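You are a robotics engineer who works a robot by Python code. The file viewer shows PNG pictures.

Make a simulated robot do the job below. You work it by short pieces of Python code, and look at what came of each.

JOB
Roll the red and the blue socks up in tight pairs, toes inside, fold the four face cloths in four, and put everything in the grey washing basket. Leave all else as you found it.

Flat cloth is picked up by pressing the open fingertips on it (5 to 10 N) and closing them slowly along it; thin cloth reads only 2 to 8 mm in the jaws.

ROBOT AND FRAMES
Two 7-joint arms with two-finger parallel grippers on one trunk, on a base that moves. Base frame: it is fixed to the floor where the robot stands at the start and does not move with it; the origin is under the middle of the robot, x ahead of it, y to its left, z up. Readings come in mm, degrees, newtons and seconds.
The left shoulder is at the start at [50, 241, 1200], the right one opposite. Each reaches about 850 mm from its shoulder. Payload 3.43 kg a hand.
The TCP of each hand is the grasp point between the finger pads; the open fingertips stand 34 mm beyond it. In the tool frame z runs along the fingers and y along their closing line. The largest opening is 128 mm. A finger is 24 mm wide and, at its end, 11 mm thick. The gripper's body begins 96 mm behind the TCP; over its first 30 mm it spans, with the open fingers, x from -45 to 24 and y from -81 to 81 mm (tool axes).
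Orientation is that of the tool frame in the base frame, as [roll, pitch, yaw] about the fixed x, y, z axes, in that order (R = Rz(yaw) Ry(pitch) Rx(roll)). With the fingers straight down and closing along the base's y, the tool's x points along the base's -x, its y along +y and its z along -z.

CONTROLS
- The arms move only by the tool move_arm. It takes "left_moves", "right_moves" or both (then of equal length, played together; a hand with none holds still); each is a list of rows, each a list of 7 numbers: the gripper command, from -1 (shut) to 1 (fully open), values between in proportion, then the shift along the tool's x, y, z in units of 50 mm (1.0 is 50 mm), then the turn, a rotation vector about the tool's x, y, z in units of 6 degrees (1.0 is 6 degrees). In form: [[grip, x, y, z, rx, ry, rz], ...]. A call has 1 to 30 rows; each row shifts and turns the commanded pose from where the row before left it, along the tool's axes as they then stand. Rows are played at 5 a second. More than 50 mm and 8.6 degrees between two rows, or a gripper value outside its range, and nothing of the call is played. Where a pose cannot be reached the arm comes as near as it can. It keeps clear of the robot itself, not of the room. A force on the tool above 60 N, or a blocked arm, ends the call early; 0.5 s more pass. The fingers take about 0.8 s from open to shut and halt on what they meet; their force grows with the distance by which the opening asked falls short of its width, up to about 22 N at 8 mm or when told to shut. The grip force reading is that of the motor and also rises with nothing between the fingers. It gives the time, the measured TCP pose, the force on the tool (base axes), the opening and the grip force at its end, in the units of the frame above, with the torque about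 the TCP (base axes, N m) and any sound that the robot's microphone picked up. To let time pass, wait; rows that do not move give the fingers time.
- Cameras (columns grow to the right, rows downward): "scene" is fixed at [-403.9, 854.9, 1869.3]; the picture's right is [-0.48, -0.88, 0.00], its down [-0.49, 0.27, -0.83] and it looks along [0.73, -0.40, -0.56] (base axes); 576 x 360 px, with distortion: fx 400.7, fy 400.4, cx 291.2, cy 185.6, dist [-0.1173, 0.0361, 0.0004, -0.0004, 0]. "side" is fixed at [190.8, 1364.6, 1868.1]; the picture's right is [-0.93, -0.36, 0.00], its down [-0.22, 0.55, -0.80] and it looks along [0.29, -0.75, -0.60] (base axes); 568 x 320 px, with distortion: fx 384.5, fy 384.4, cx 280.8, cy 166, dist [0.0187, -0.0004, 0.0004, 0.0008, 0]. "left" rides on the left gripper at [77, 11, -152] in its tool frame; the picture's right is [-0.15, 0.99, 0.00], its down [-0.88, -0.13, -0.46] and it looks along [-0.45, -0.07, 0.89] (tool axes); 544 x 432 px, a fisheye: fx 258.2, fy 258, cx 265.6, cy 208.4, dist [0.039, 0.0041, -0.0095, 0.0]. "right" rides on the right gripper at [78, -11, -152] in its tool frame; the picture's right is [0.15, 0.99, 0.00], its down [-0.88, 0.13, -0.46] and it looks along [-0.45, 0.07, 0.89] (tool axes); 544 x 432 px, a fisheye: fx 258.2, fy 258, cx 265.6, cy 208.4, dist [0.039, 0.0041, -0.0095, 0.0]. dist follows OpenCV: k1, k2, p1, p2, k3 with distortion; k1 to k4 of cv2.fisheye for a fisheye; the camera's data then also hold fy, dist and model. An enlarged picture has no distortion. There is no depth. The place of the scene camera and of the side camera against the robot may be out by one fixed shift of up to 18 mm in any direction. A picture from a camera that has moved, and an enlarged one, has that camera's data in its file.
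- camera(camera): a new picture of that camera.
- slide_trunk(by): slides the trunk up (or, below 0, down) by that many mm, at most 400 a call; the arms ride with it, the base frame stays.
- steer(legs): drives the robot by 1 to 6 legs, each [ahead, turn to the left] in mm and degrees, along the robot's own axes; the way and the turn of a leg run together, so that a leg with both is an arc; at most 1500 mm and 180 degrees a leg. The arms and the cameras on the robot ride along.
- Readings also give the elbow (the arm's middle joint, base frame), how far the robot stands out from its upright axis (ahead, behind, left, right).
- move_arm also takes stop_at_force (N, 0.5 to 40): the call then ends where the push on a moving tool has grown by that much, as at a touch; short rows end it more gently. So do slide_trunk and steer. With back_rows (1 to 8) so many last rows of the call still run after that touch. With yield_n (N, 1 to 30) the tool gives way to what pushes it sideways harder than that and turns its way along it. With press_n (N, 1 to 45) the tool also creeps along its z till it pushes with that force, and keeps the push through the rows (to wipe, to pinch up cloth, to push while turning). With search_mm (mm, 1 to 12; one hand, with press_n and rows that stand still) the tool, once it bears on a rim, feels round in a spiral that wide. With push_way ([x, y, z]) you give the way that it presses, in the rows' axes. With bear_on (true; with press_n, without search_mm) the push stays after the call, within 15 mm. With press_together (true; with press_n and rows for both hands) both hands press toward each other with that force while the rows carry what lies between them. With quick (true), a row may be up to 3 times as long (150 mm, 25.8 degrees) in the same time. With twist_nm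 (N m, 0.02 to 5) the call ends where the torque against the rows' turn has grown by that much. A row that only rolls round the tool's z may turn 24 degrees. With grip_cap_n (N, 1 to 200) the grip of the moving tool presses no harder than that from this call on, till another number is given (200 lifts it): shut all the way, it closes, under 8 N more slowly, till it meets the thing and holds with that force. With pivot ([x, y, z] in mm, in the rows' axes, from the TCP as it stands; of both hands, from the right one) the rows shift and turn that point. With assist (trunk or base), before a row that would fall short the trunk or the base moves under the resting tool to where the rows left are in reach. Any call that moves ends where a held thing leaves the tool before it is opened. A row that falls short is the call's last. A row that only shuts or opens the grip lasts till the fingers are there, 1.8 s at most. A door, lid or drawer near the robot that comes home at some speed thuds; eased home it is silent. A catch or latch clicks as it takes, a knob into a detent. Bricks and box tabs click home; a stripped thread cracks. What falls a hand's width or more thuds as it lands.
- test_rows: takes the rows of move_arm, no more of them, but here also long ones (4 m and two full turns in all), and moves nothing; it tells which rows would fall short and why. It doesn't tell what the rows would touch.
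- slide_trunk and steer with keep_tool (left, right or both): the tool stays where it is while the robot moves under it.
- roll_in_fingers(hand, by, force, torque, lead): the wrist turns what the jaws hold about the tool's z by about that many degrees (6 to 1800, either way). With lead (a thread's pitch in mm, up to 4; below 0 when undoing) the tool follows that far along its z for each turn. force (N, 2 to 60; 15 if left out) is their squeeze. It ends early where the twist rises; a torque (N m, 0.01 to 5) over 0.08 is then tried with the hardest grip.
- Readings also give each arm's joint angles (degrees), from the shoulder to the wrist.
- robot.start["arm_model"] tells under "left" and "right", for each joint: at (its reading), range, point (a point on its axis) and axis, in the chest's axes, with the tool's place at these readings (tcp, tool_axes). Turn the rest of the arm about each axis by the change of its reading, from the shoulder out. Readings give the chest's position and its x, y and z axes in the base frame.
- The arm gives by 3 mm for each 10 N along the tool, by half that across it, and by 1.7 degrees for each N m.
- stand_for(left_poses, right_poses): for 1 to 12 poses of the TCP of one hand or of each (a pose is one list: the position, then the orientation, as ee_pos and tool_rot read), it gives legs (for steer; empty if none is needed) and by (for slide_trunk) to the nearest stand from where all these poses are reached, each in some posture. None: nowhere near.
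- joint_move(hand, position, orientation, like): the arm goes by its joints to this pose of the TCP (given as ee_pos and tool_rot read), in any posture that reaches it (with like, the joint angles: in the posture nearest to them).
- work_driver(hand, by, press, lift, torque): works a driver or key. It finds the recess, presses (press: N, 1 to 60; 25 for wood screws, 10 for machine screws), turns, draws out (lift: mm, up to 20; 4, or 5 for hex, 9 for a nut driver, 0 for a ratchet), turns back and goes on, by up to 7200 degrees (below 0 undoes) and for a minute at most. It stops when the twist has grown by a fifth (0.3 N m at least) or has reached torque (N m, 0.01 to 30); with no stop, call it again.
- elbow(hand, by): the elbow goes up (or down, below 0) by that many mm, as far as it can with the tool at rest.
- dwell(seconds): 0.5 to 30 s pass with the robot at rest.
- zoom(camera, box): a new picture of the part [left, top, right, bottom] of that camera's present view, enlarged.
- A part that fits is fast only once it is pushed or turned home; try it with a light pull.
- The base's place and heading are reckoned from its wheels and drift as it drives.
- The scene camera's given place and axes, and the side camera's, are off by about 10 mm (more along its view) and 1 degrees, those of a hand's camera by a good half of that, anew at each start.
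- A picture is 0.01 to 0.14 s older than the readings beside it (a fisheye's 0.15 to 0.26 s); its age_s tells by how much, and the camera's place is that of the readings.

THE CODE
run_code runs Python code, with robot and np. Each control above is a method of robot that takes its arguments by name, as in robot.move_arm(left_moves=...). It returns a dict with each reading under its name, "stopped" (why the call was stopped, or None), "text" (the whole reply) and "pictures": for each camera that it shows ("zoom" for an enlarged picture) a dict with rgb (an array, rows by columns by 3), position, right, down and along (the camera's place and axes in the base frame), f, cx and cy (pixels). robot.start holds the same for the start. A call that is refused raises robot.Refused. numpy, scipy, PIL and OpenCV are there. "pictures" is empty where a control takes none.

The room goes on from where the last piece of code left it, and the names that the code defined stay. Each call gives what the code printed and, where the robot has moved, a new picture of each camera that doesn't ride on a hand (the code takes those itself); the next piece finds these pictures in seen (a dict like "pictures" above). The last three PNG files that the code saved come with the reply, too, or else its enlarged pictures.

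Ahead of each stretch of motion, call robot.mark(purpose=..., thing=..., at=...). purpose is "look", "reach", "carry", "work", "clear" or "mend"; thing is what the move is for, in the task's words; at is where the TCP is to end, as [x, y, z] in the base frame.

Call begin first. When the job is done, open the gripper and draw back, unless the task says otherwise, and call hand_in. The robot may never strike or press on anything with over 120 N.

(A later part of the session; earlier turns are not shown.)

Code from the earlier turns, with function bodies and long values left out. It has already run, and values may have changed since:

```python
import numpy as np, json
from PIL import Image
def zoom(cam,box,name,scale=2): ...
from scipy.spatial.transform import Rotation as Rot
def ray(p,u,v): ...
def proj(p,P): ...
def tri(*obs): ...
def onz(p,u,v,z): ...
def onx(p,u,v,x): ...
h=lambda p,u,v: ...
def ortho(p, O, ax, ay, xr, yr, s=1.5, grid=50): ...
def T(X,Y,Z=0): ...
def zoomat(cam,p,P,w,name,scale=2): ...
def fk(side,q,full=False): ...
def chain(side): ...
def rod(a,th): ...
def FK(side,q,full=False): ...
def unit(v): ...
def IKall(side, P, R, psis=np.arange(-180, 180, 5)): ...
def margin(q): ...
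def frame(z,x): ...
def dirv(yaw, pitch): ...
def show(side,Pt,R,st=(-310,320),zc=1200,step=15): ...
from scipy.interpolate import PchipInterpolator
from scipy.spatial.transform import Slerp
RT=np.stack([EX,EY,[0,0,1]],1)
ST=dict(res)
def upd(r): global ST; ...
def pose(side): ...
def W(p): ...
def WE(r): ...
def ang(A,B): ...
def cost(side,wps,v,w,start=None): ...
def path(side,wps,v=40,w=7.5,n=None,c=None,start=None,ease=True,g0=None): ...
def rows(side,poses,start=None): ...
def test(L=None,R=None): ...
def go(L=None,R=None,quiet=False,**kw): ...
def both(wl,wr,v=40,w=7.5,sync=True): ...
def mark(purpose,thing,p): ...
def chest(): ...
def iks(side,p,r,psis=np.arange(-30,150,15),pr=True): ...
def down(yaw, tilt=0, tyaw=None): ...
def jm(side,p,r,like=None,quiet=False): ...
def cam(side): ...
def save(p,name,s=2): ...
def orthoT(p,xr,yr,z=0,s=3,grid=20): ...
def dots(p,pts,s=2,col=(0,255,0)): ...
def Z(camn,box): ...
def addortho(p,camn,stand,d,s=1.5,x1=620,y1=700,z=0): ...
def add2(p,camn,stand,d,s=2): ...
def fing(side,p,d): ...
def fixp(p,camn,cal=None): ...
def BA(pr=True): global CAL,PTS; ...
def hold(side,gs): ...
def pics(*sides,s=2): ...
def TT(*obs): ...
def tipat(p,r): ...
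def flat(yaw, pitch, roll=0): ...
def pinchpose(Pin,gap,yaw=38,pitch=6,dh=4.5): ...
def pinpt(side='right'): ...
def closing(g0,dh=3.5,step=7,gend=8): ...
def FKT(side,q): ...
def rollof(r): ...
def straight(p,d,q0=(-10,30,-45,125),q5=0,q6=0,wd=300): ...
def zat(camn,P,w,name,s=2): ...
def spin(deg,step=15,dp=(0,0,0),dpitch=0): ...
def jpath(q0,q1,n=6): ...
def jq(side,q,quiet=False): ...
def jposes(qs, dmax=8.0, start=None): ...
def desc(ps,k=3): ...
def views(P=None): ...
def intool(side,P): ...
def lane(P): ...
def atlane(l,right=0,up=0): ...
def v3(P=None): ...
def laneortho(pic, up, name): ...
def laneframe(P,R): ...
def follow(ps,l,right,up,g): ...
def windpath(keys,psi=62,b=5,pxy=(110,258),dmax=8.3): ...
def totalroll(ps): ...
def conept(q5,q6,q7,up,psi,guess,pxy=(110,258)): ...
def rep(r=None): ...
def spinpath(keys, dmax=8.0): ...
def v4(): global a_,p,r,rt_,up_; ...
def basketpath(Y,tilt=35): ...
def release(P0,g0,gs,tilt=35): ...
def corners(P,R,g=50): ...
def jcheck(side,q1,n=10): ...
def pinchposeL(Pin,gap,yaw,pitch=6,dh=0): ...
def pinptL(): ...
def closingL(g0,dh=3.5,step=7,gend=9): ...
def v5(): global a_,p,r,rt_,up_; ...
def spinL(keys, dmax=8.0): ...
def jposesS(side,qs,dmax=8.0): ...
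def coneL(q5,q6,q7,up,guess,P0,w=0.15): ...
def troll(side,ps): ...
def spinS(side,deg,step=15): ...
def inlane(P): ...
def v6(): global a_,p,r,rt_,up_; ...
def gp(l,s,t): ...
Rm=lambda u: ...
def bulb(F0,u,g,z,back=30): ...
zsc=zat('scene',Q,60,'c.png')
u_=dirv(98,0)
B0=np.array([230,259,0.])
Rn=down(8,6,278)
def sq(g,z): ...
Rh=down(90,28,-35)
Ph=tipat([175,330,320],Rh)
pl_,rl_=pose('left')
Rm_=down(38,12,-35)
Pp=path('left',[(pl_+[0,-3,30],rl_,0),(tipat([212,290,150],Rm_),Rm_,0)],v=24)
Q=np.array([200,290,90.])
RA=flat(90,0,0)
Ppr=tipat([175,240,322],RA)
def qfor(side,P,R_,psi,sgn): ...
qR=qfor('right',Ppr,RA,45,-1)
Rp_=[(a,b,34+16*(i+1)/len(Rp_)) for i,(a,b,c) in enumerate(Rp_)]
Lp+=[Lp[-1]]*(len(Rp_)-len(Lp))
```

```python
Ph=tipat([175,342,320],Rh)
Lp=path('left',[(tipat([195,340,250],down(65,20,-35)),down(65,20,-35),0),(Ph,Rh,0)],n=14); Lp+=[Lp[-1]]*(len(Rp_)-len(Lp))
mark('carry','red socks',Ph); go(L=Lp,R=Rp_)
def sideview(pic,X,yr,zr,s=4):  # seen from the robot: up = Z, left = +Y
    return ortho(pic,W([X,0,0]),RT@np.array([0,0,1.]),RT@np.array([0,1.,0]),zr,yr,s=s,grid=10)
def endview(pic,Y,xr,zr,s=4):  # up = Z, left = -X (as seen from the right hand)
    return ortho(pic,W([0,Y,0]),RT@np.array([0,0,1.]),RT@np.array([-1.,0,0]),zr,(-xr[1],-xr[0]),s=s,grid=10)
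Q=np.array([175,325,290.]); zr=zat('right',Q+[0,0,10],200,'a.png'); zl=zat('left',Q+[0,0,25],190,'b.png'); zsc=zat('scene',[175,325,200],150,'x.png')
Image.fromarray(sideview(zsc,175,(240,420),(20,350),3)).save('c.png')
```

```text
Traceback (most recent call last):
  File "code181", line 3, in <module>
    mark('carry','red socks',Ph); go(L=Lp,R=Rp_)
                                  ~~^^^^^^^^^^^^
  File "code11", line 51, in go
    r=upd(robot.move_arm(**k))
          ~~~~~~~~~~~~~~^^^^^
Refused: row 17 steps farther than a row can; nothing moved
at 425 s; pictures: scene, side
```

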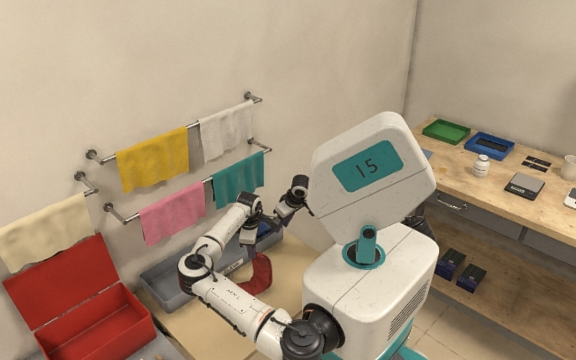

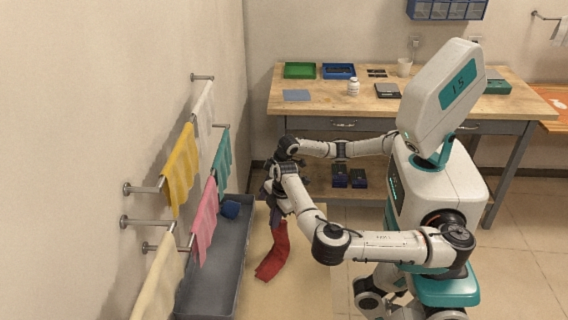

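```python
def split(side,Ps,amax=8.3,dmax=48):
    p0,r0=pose(side); out=[]
    for P,R_,g in Ps:
        k=int(np.ceil(max(ang(r0,R_)/amax,np.linalg.norm(P-p0)/dmax,1e-6))); sl=Slerp([0,1],Rot.from_matrix([r0,R_]))
        out+=[(p0+(P-p0)*(i/k),sl(i/k).as_matrix(),g) for i in range(1,k+1)]; p0,r0=P,R_
    return out
def pad(L,R):
    n=max(len(L),len(R)); return dict(L=L+[L[-1]]*(n-len(L)),R=R+[R[-1]]*(n-len(R)))
def sideview(pic,X,yr,zr,s=4):  # seen from the robot: up = Z, left = +Y
    return ortho(pic,W([X,0,0]),RT@np.array([0,0,1.]),RT@np.array([0,1.,0]),zr,yr,s=s,grid=10)
def endview(pic,Y,xr,zr,s=4):  # up = Z, left = -X (as seen from the right hand); labels are -X
    return ortho(pic,W([0,Y,0]),RT@np.array([0,0,1.]),RT@np.array([-1.,0,0]),zr,(-xr[1],-xr[0]),s=s,grid=10)
go(**pad(Lp,split('right',Rp_)))
Q=np.array([175,325,290.]); zr=zat('right',Q+[0,0,10],200,'a.png'); zl=zat('left',Q+[0,0,25],190,'b.png'); zsc=zat('scene',[175,325,200],190,'x.png')
Image.fromarray(sideview(zsc,175,(240,420),(20,350),3)).save('c.png')
```

```text
L p [161.6 350.9 350.2] z [ 0.38 -0.26 -0.88] x [-0.06 -0.96  0.26] F [-1.4  0.6  0.8] gap 4.8 gf 22.1 q [111.  29. -80. 104. -86.  84. -12.]
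R p [174.3 205.8 322.1] z [-0.  1. -0.] x [-0.  0.  1.] F [ 2.8 -3.2 -3.1] gap 50.0 gf 0.0 q [ 36.  18.   2.  93. 108. -91. 129.]
t 429.2 stopped None chestz 1131.6 {}
at 429 s; pictures: scene, side, b.png, x.png, c.png
```

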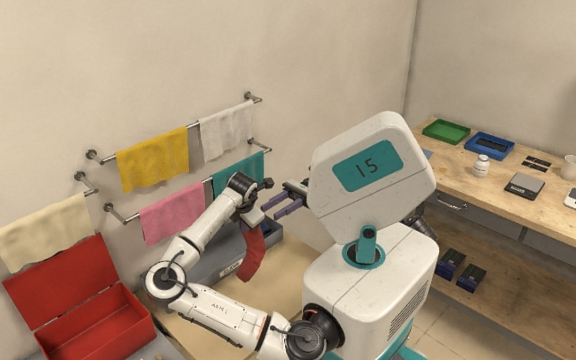

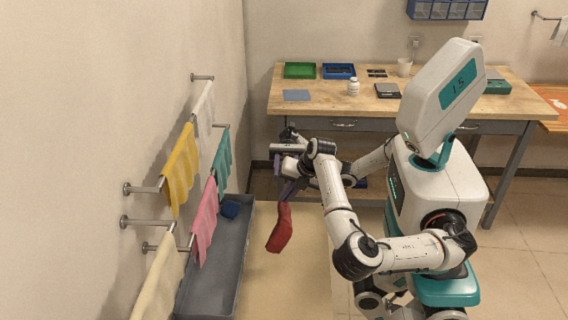

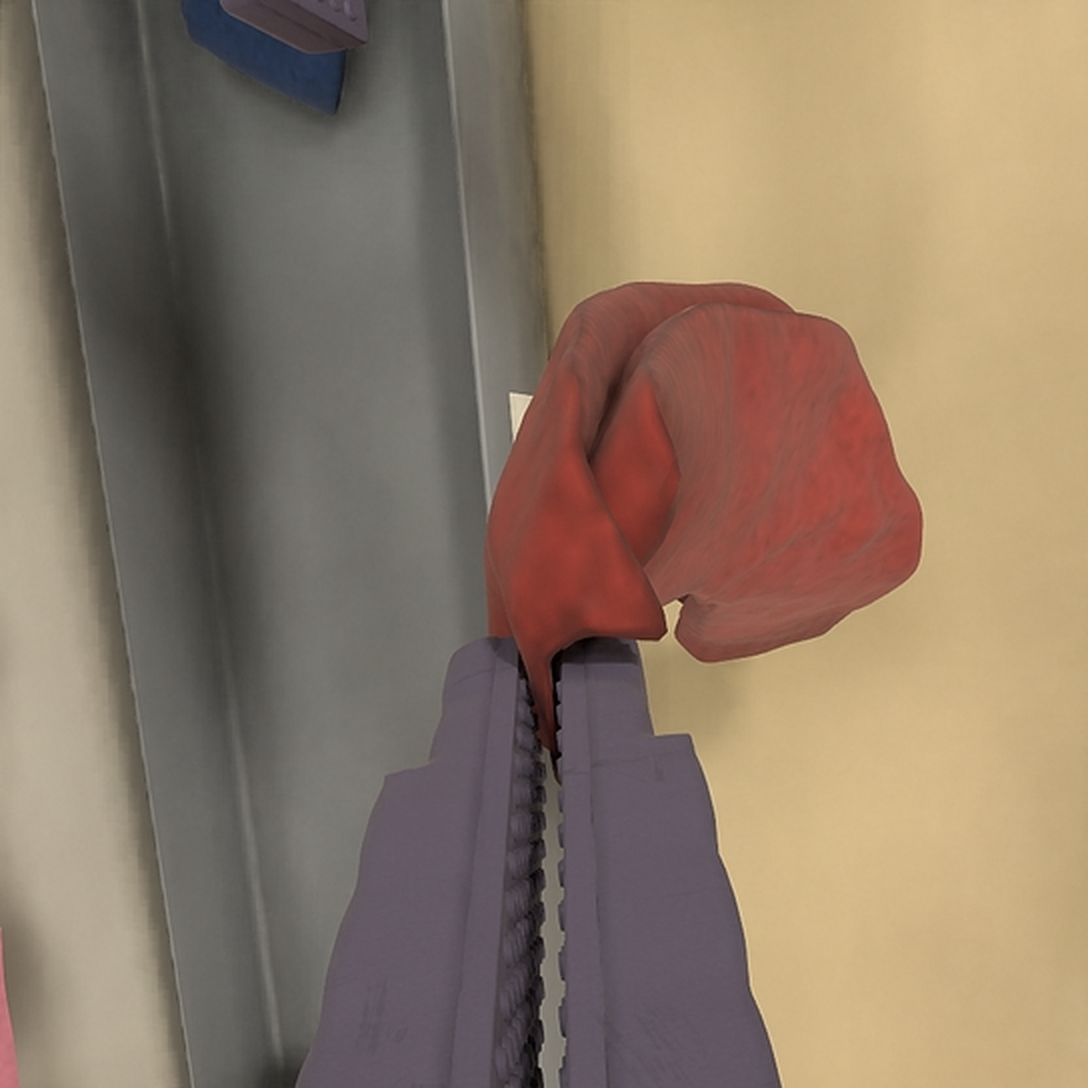

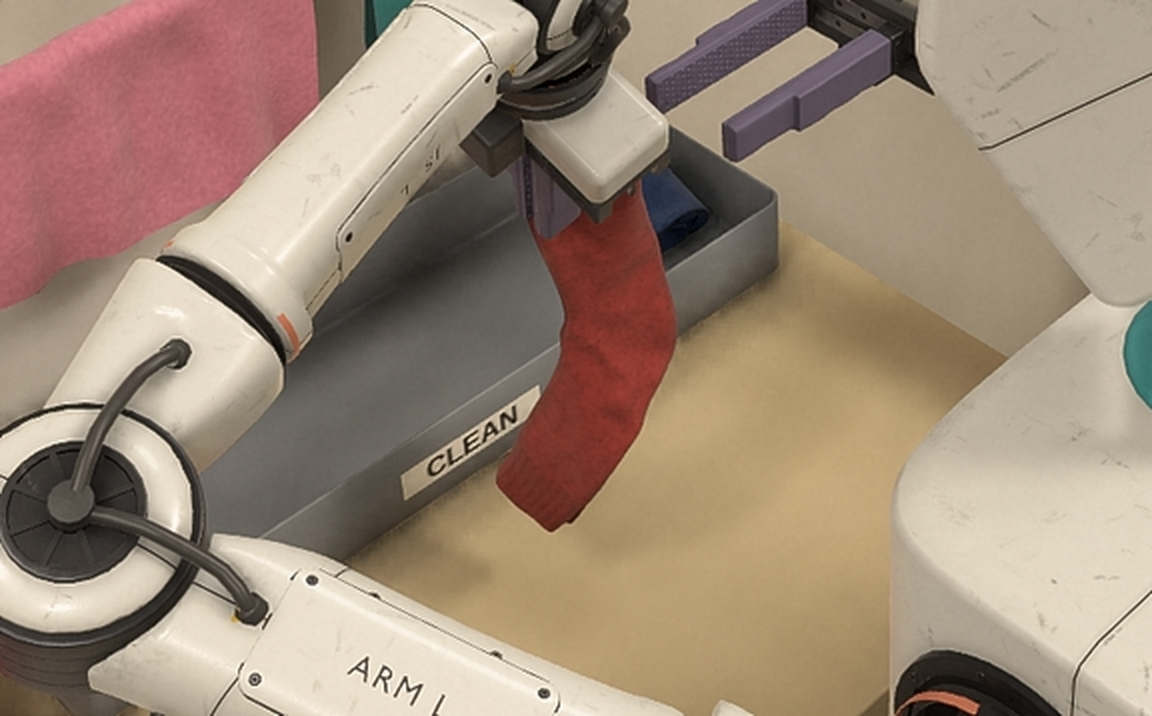

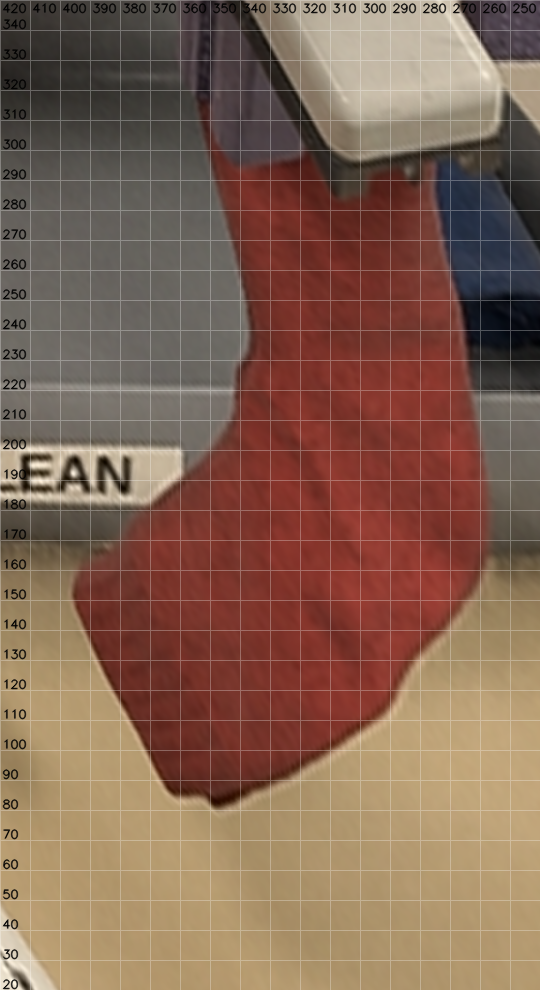

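```python
zr=zat('right',Q+[0,0,-20],220,'a.png'); zsi=zat('side',[175,325,230],110,'b.png')
Image.fromarray(endview(zr,310,(110,240),(220,370),6)).save('c.png')
```

```text
at 429 s; pictures: a.png, b.png, c.png
```

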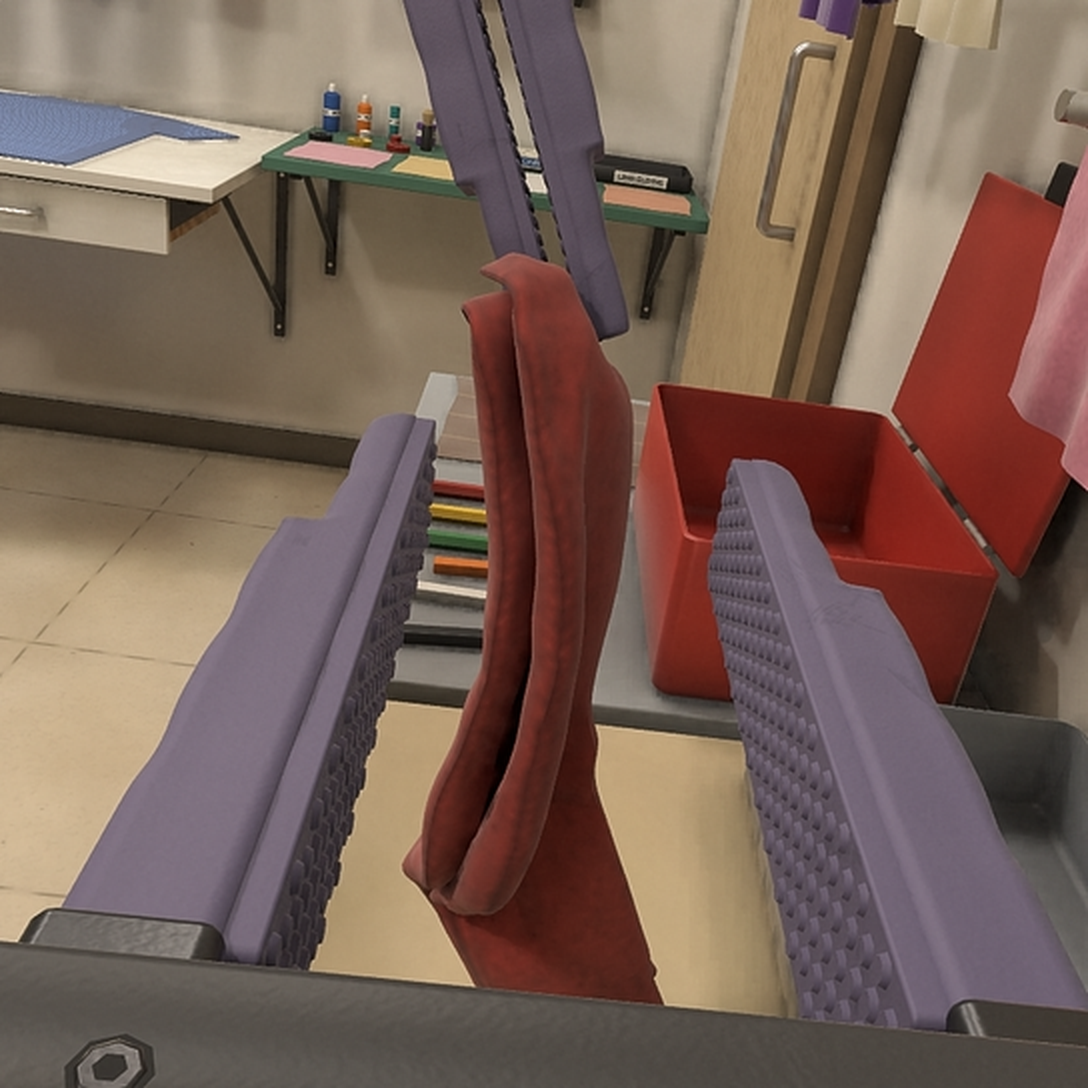

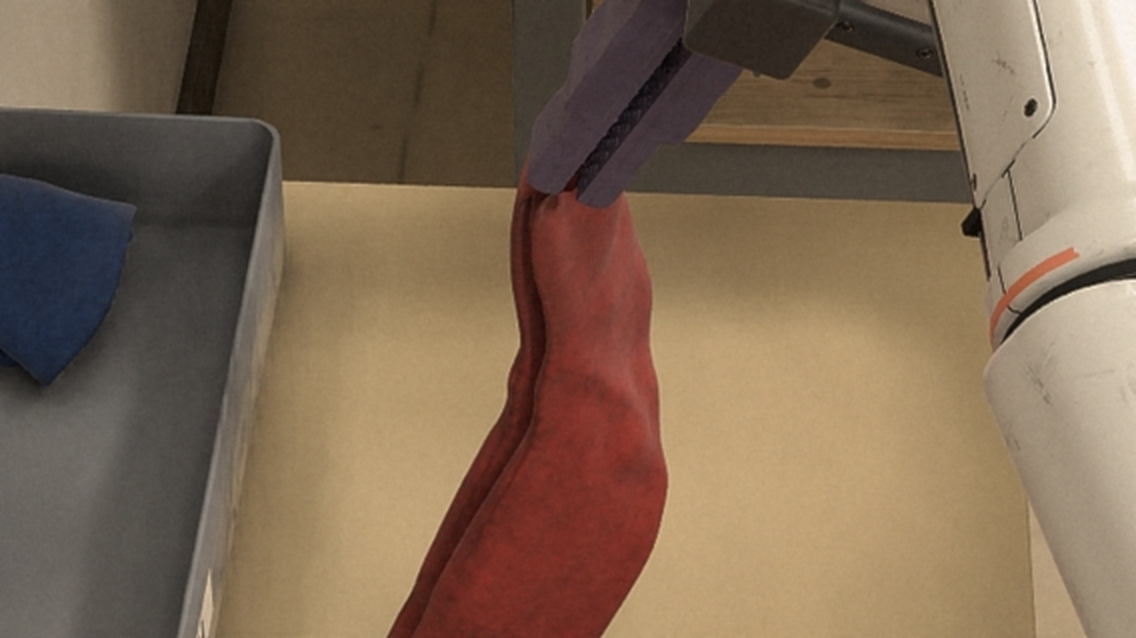

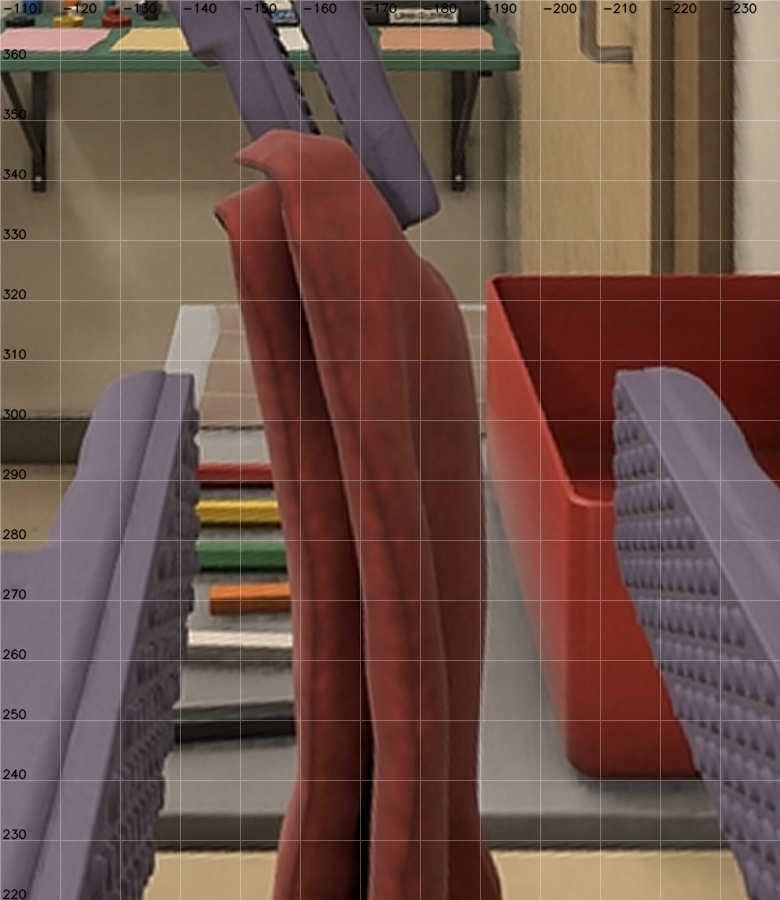

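```python
R0=flat(90,10,14); T0=np.array([166,321,324.])
mark('reach','red socks',tipat(T0,R0))
go(R=path('right',[(tipat(T0-R0[:,2]*45,R0),R0,50),(tipat(T0,R0),R0,46)],v=20),quiet=True)
zat('right',T0,170,'a.png')
mark('work','red socks',tipat(T0,R0))
go(R=[(tipat(T0,R0),R0,g) for g in (32,20,10,0,0,0)])
zat('right',T0,170,'b.png'); zat('left',T0,170,'c.png');
```

```text
L p [159.8 350.7 349.5] z [ 0.38 -0.27 -0.89] x [-0.06 -0.96  0.26] F [-6.1  1.4  0.1] gap 4.8 gf 22.2 q [111.  29. -80. 104. -86.  84. -12.]
R p [168.5 286.5 330.2] z [ 0.01  0.99 -0.17] x [-0.24  0.17  0.96] F [ 7.1 -2.6 -2.2] gap 5.4 gf 22.1 q [ 41.  13.  -8.  99.  95. -87. 125.]
t 437.8 stopped None chestz 1131.5 {}
at 438 s; pictures: scene, side, a.png, b.png, c.png
```

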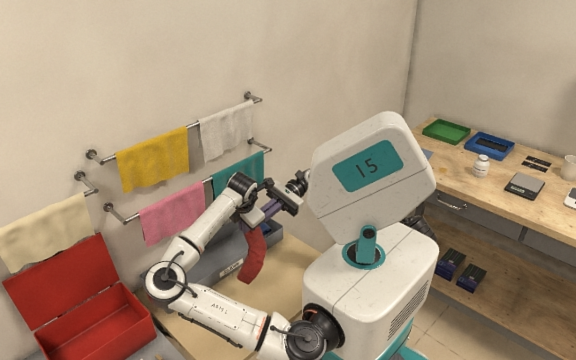

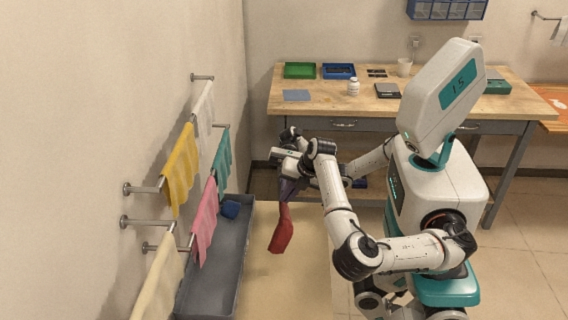

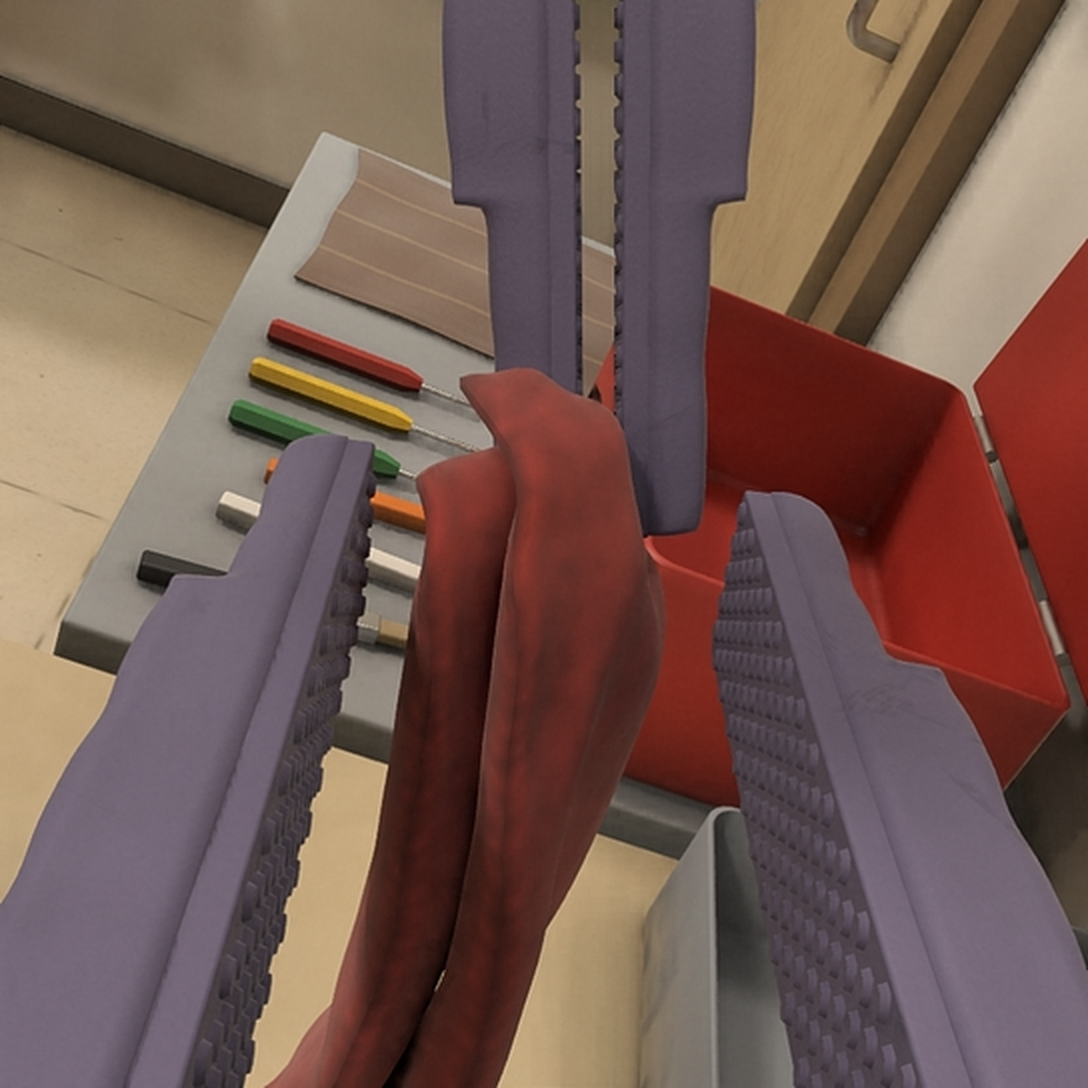

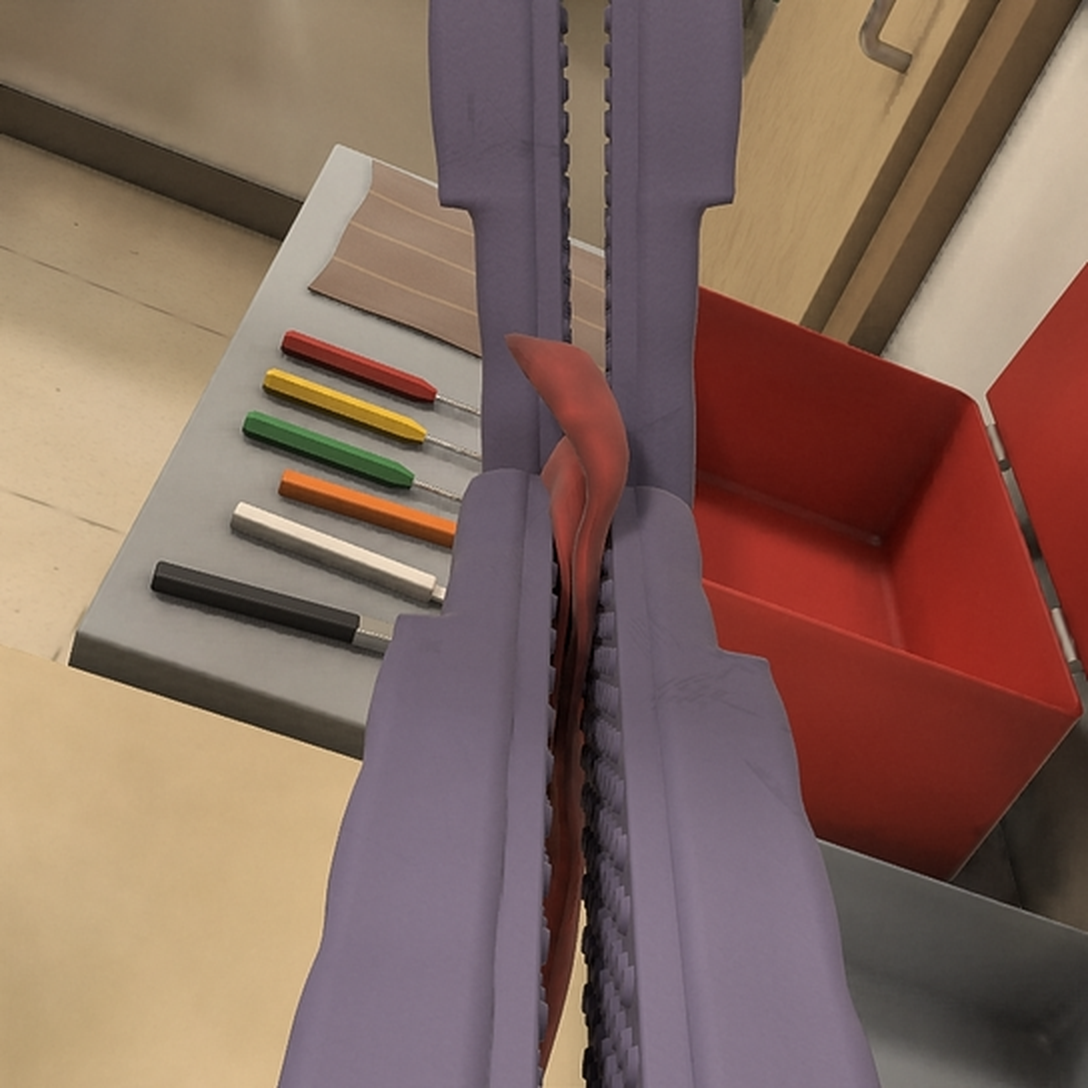

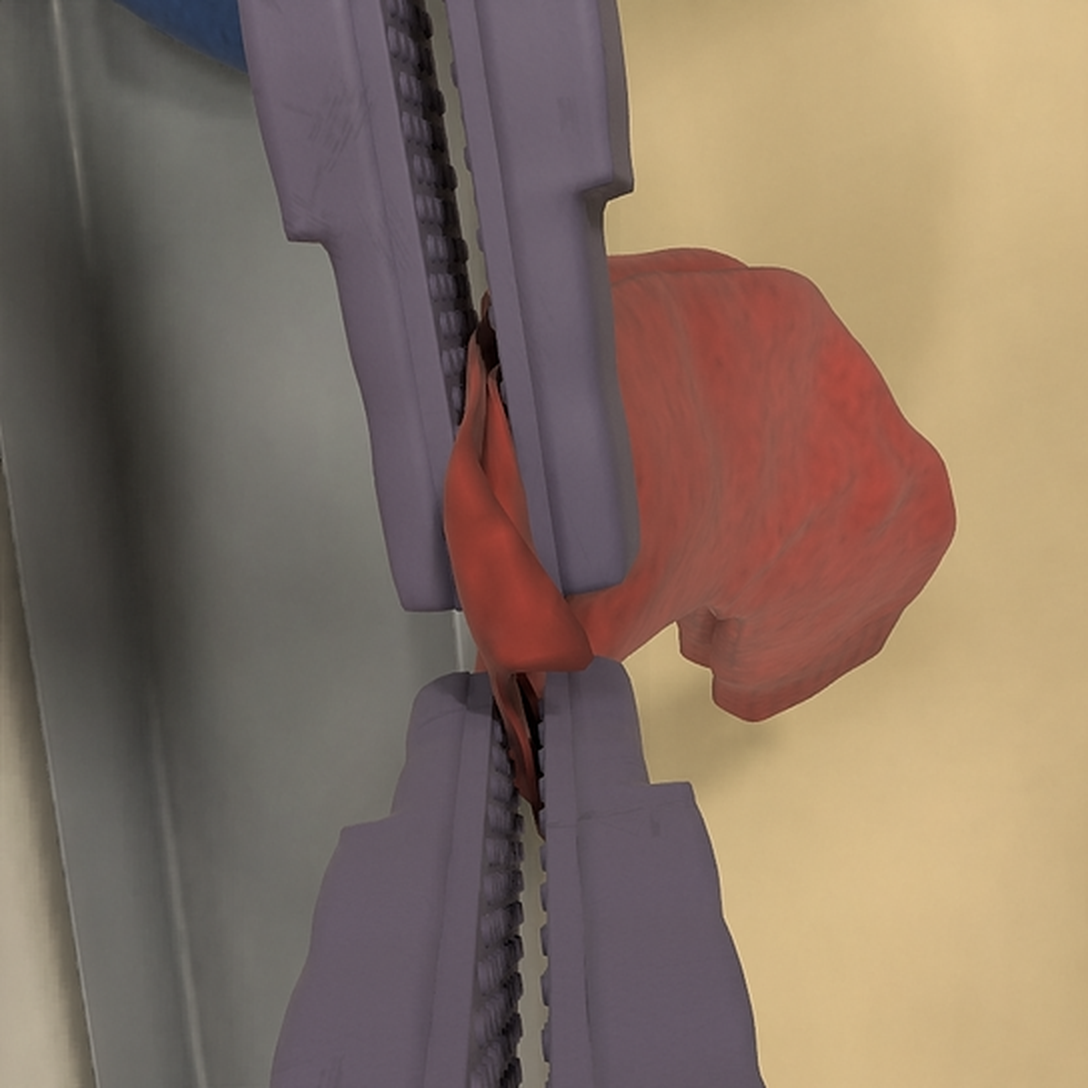

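```python
TH=10
pr_,rr_=pose('right'); T0=pr_+34*rr_[:,2]; T0=np.array([167,320,324.])
RL=flat(-90,-TH,180); aa=dirv(90,TH)
PLpre=tipat(T0+aa*75+[4,0,0],RL)
pl_,rl_=pose('left')
L1=hold('left',[14,22,24])+[(pl_-rl_[:,2]*d+[0,y,0],rl_,26) for d,y in ((8,3),(25,12),(42,28))]
P_,R_,_=L1[-1]; qa=qfor('left',P_,R_,100,1); qb=qfor('left',PLpre,RL,55,1); print(qa.round(),qb.round())
def jseg(side,qs,start,g,dmax=7.8):
    qs=np.array(qs,float); out=[]; p,r=start
    s=np.r_[0,np.cumsum(np.abs(np.diff(qs,axis=0)).max(1))]; I=PchipInterpolator(s,qs)
    for u in np.linspace(0,s[-1],900)[1:]:
        P,R,_=FKT(side,I(u))
        if ang(r,R)>=dmax or np.linalg.norm(P-p)>35: out.append((P,R,g)); p,r=P,R
    return out
L2=jseg('left',[qa,qb],(P_,R_),56)+[(PLpre,RL,56)]
print([(tuple((a+34*b[:,2]).round()), round(corners(a,b,56)[:,1].min())) for a,b,c in L2[::2]])
def flip(side,T,th,r0,r1,g=0,step=20):
    n=int(np.ceil(abs(r1-r0)/step))+1; w=np.ones(n); w[0]=w[-1]=.5; u=np.cumsum(w)/w.sum()
    out=[]
    for x in u:
        R_=flat(90,th,r0+(r1-r0)*x) if side=='right' else flat(-90,-th,r0+(r1-r0)*x)
        out.append((tipat(T,R_),R_,g))
    return out
Rr=[(pr_,rr_,0)]*8+flip('right',T0,TH,14,180,step=15)
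Lr=split('left',L1+L2); print(len(Lr),len(Rr)); K=pad(Lr,Rr); t=test(**K)
```

```text
[117.  36. -80. 106. -79.  86. -16.] [ 41.  46. -37.  90. -27.  63.  97.]
[((np.float64(150.0), np.float64(372.0), np.float64(347.0)), 328), ((np.float64(137.0), np.float64(357.0), np.float64(332.0)), 333), ((np.float64(124.0), np.float64(344.0), np.float64(323.0)), 319), ((np.float64(114.0), np.float64(333.0), np.float64(318.0)), 307), ((np.float64(107.0), np.float64(325.0), np.float64(316.0)), 299), ((np.float64(103.0), np.float64(321.0), np.float64(317.0)), 296), ((np.float64(103.0), np.float64(319.0), np.float64(319.0)), 297), ((np.float64(106.0), np.float64(321.0), np.float64(322.0)), 302), ((np.float64(113.0), np.float64(327.0), np.float64(325.0)), 312), ((np.float64(123.0), np.float64(336.0), np.float64(326.0)), 325), ((np.float64(135.0), np.float64(348.0), np.float64(325.0)), 341), ((np.float64(149.0), np.float64(365.0), np.float64(321.0)), 361), ((np.float64(165.0), np.float64(386.0), np.float64(314.0)), 383)]
32 21
test 32 rows: every row is in reach
at 438 s; pictures: scene, side
```

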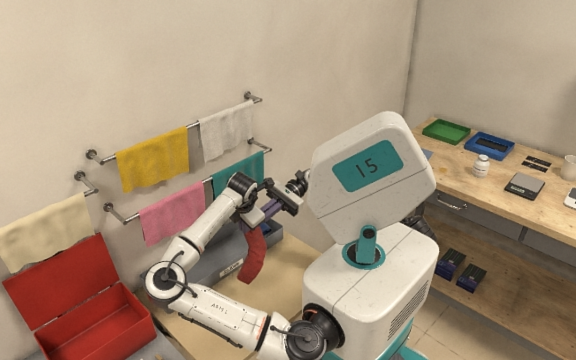

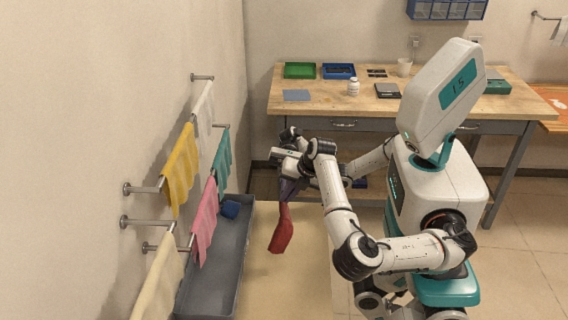

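```python
ta=P_+34*R_[:,2]; tb=PLpre+34*RL[:,2]; n=len(L2)
L2b=[(tipat(ta+(tb-ta)*(i+1)/n+[0,22*np.sin(np.pi*(i+1)/n),0],b),b,30+26*(i+1)/n) for i,(a,b,c) in enumerate(L2)]
Lr=split('left',L1[1:]+L2b,8.5); Rr=[(pr_,rr_,0)]*10+flip('right',T0,TH,14,180,step=13); K=pad(Lr,Rr); print(len(Lr),len(Rr))
t=test(**K)
def look2(T,cams=('left','right'),w=170):
    global zl,zr,zsc
    zl=zat('left',T,w,'a.png'); zr=zat('right',T,w,'b.png'); zsc=zat('scene',T+[0,0,-25],75,'c.png')
if 'every row' in t:
    mark('work','red socks',tipat(T0,flat(90,TH,180))); go(**K); look2(T0)
```

```text
31 24
test 31 rows: every row is in reach
L p [171.2 427.1 305.1] z [ 0.   -0.98  0.17] x [ 0.01 -0.17 -0.98] F [-3.5  3.3  3. ] gap 57.1 gf 0.0 q [ 69.  57. -81.  90.   5.  59.  74.]
R p [167.  286.3 330.2] z [ 0.    0.99 -0.17] x [ 0.   -0.17 -0.99] F [ 2.  -1.7 -2.8] gap 4.8 gf 21.7 q [ 41.  11.  -5.  99.  93. -90. -41.]
t 446.2 stopped None chestz 1131.2 {}
at 447 s; pictures: scene, side, a.png, b.png, c.png
```

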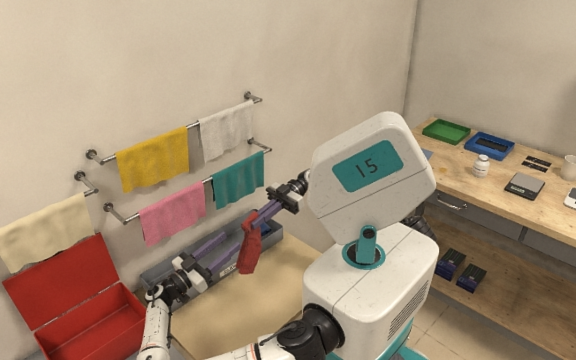

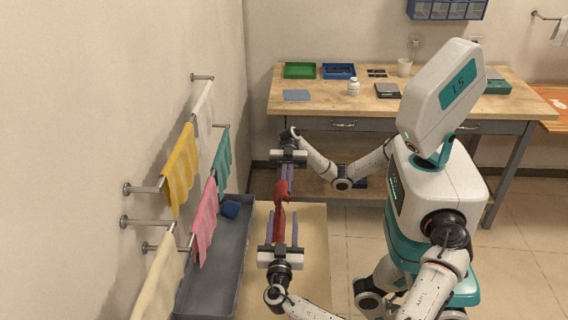

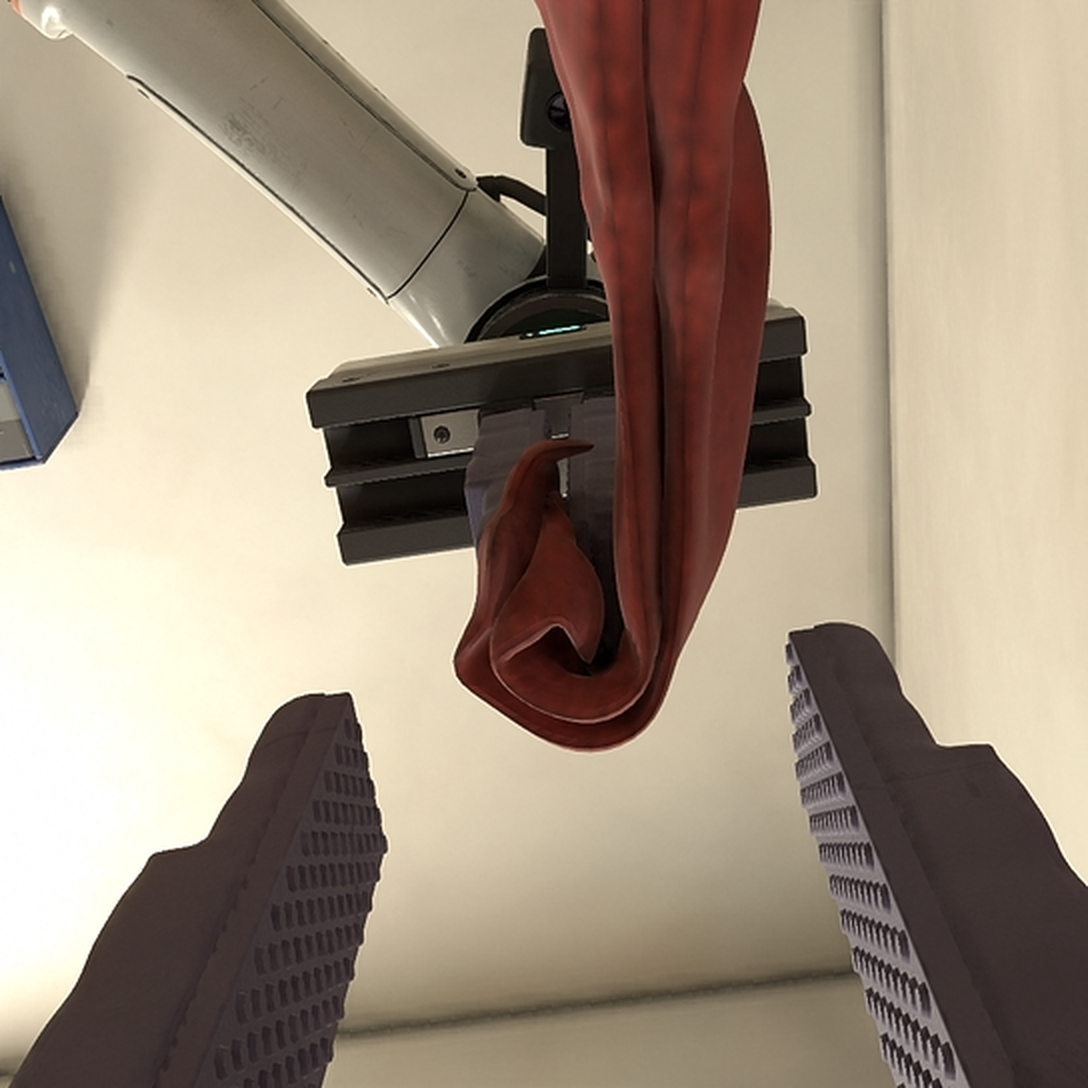

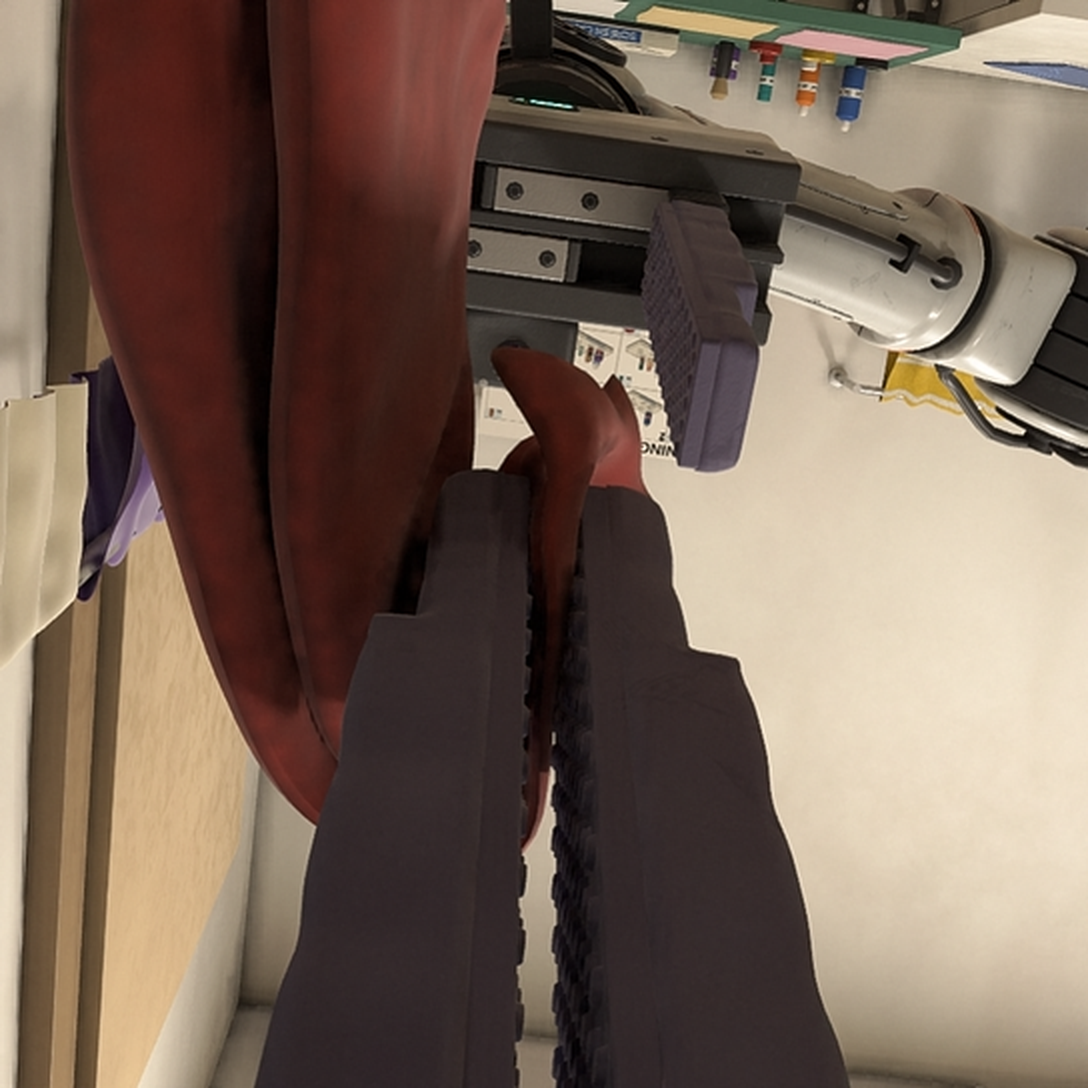

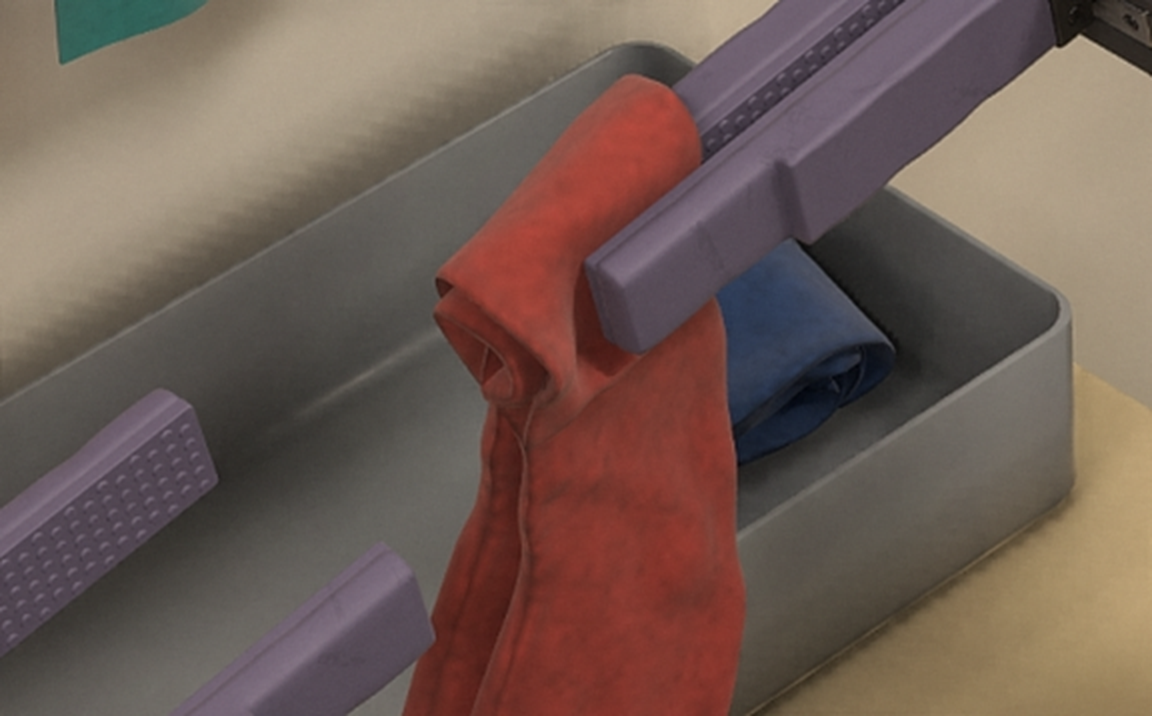

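```python
def meas(T,side,X=None,dy=30):
    # side = the receiving hand; end view from its camera, side view from the scene camera
    zz=zat(side,T+[0,0,-15],190,'x.png'); zs=zat('scene',T+[0,0,-50],130,'x.png'); sg=1 if side=='left' else -1
    a=endview(zz,T[1]+sg*dy,(T[0]-50,T[0]+60),(T[2]-90,T[2]+50),5)
    b=sideview(zs,X or T[0]+8,(T[1]-80,T[1]+80),(T[2]-90,T[2]+50),5)
    Image.fromarray(np.hstack([a,b])).save('d.png')
    return zz,zs
zz,zs=meas(T0,'left')
print(TT((zl,590,750),(zsc,440,283)),TT((zl,455,660),(zsc,550,395)),TT((zl,556,625),(zsc,487,345)))
```

```text
(array([170.6, 351.6, 339.3]), [0.2, 0.2]) (array([148.9, 345.2, 320.4]), [2.1, 2.1]) (array([168.1, 343.4, 319.3]), [0.2, 0.2])
at 447 s; pictures: x.png, d.png
```

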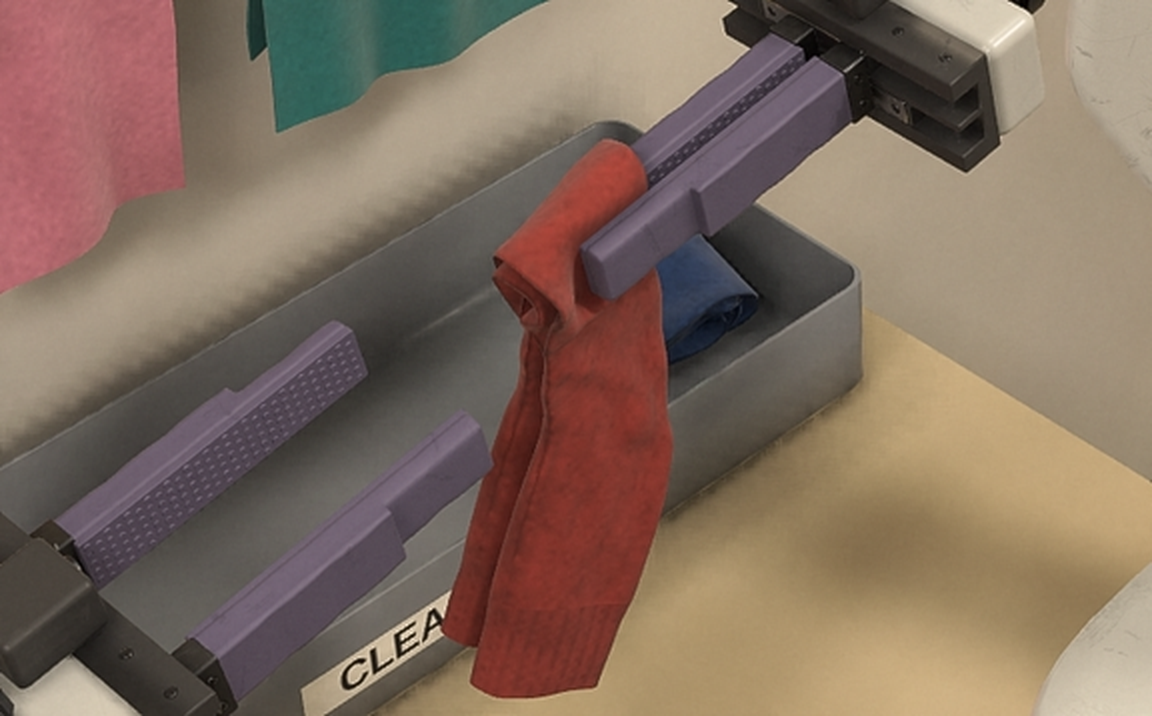

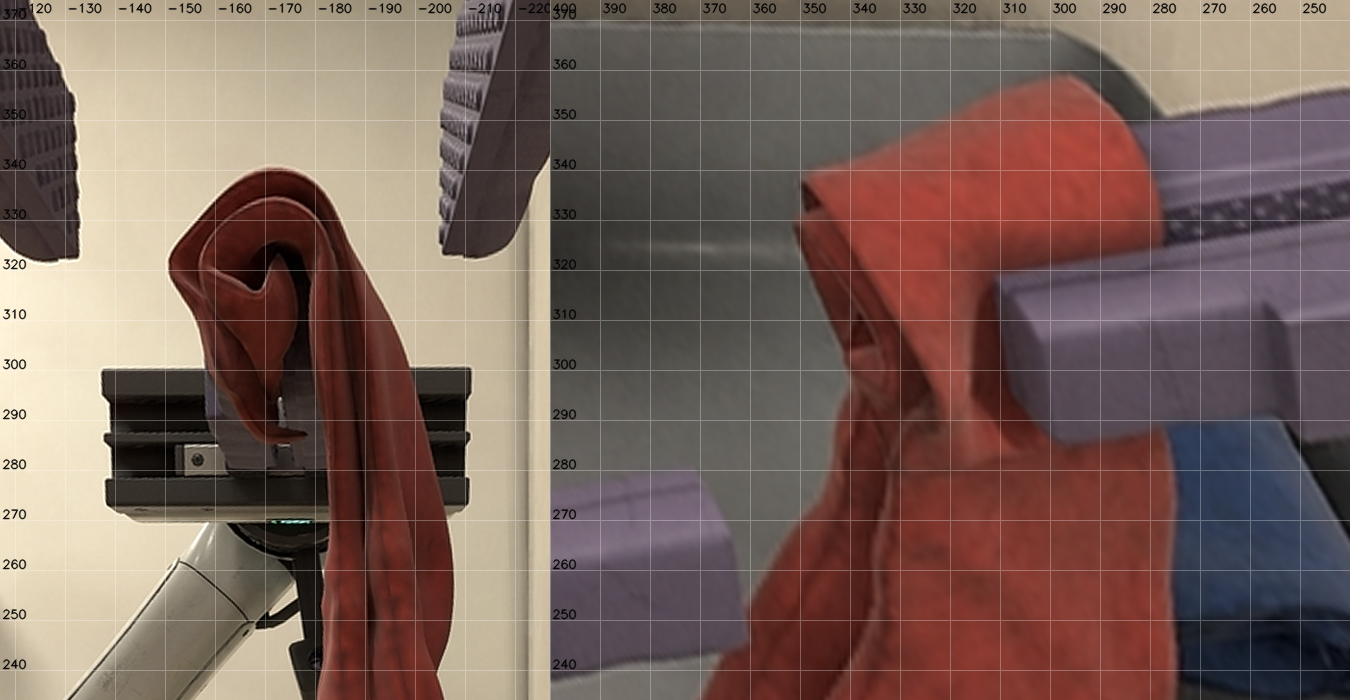

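```python
T1=T0+aa*6+[5,0,-1]
mark('reach','red socks',tipat(T1,RL))
Pp=path('left',[(tipat(T1+aa*30,RL),RL,56),(tipat(T1,RL),RL,56)],v=22)
Pp+=[(tipat(T1+[dx,0,0],RL),RL,g) for dx,g in zip((0,1,2,3,4,4,4),(42,28,16,6,0,0,0))]
go(L=Pp); T1=T1+[4,0,0]; look2(T1)
```

```text
L p [172.8 359.  316.6] z [-0.01 -0.98  0.18] x [-0.   -0.18 -0.98] F [-9.5  2.6  2.3] gap 7.5 gf 20.1 q [ 71.  49. -82.  93.   6.  50.  74.]
R p [169.3 285.6 330.3] z [ 0.01  0.98 -0.17] x [ 0.   -0.17 -0.98] F [ 7.6 -3.6 -3.6] gap 5.1 gf 22.3 q [ 41.  11.  -5.  99.  93. -90. -41.]
t 451.3 stopped None chestz 1130.7 {}
at 451 s; pictures: scene, side, a.png, b.png, c.png
```

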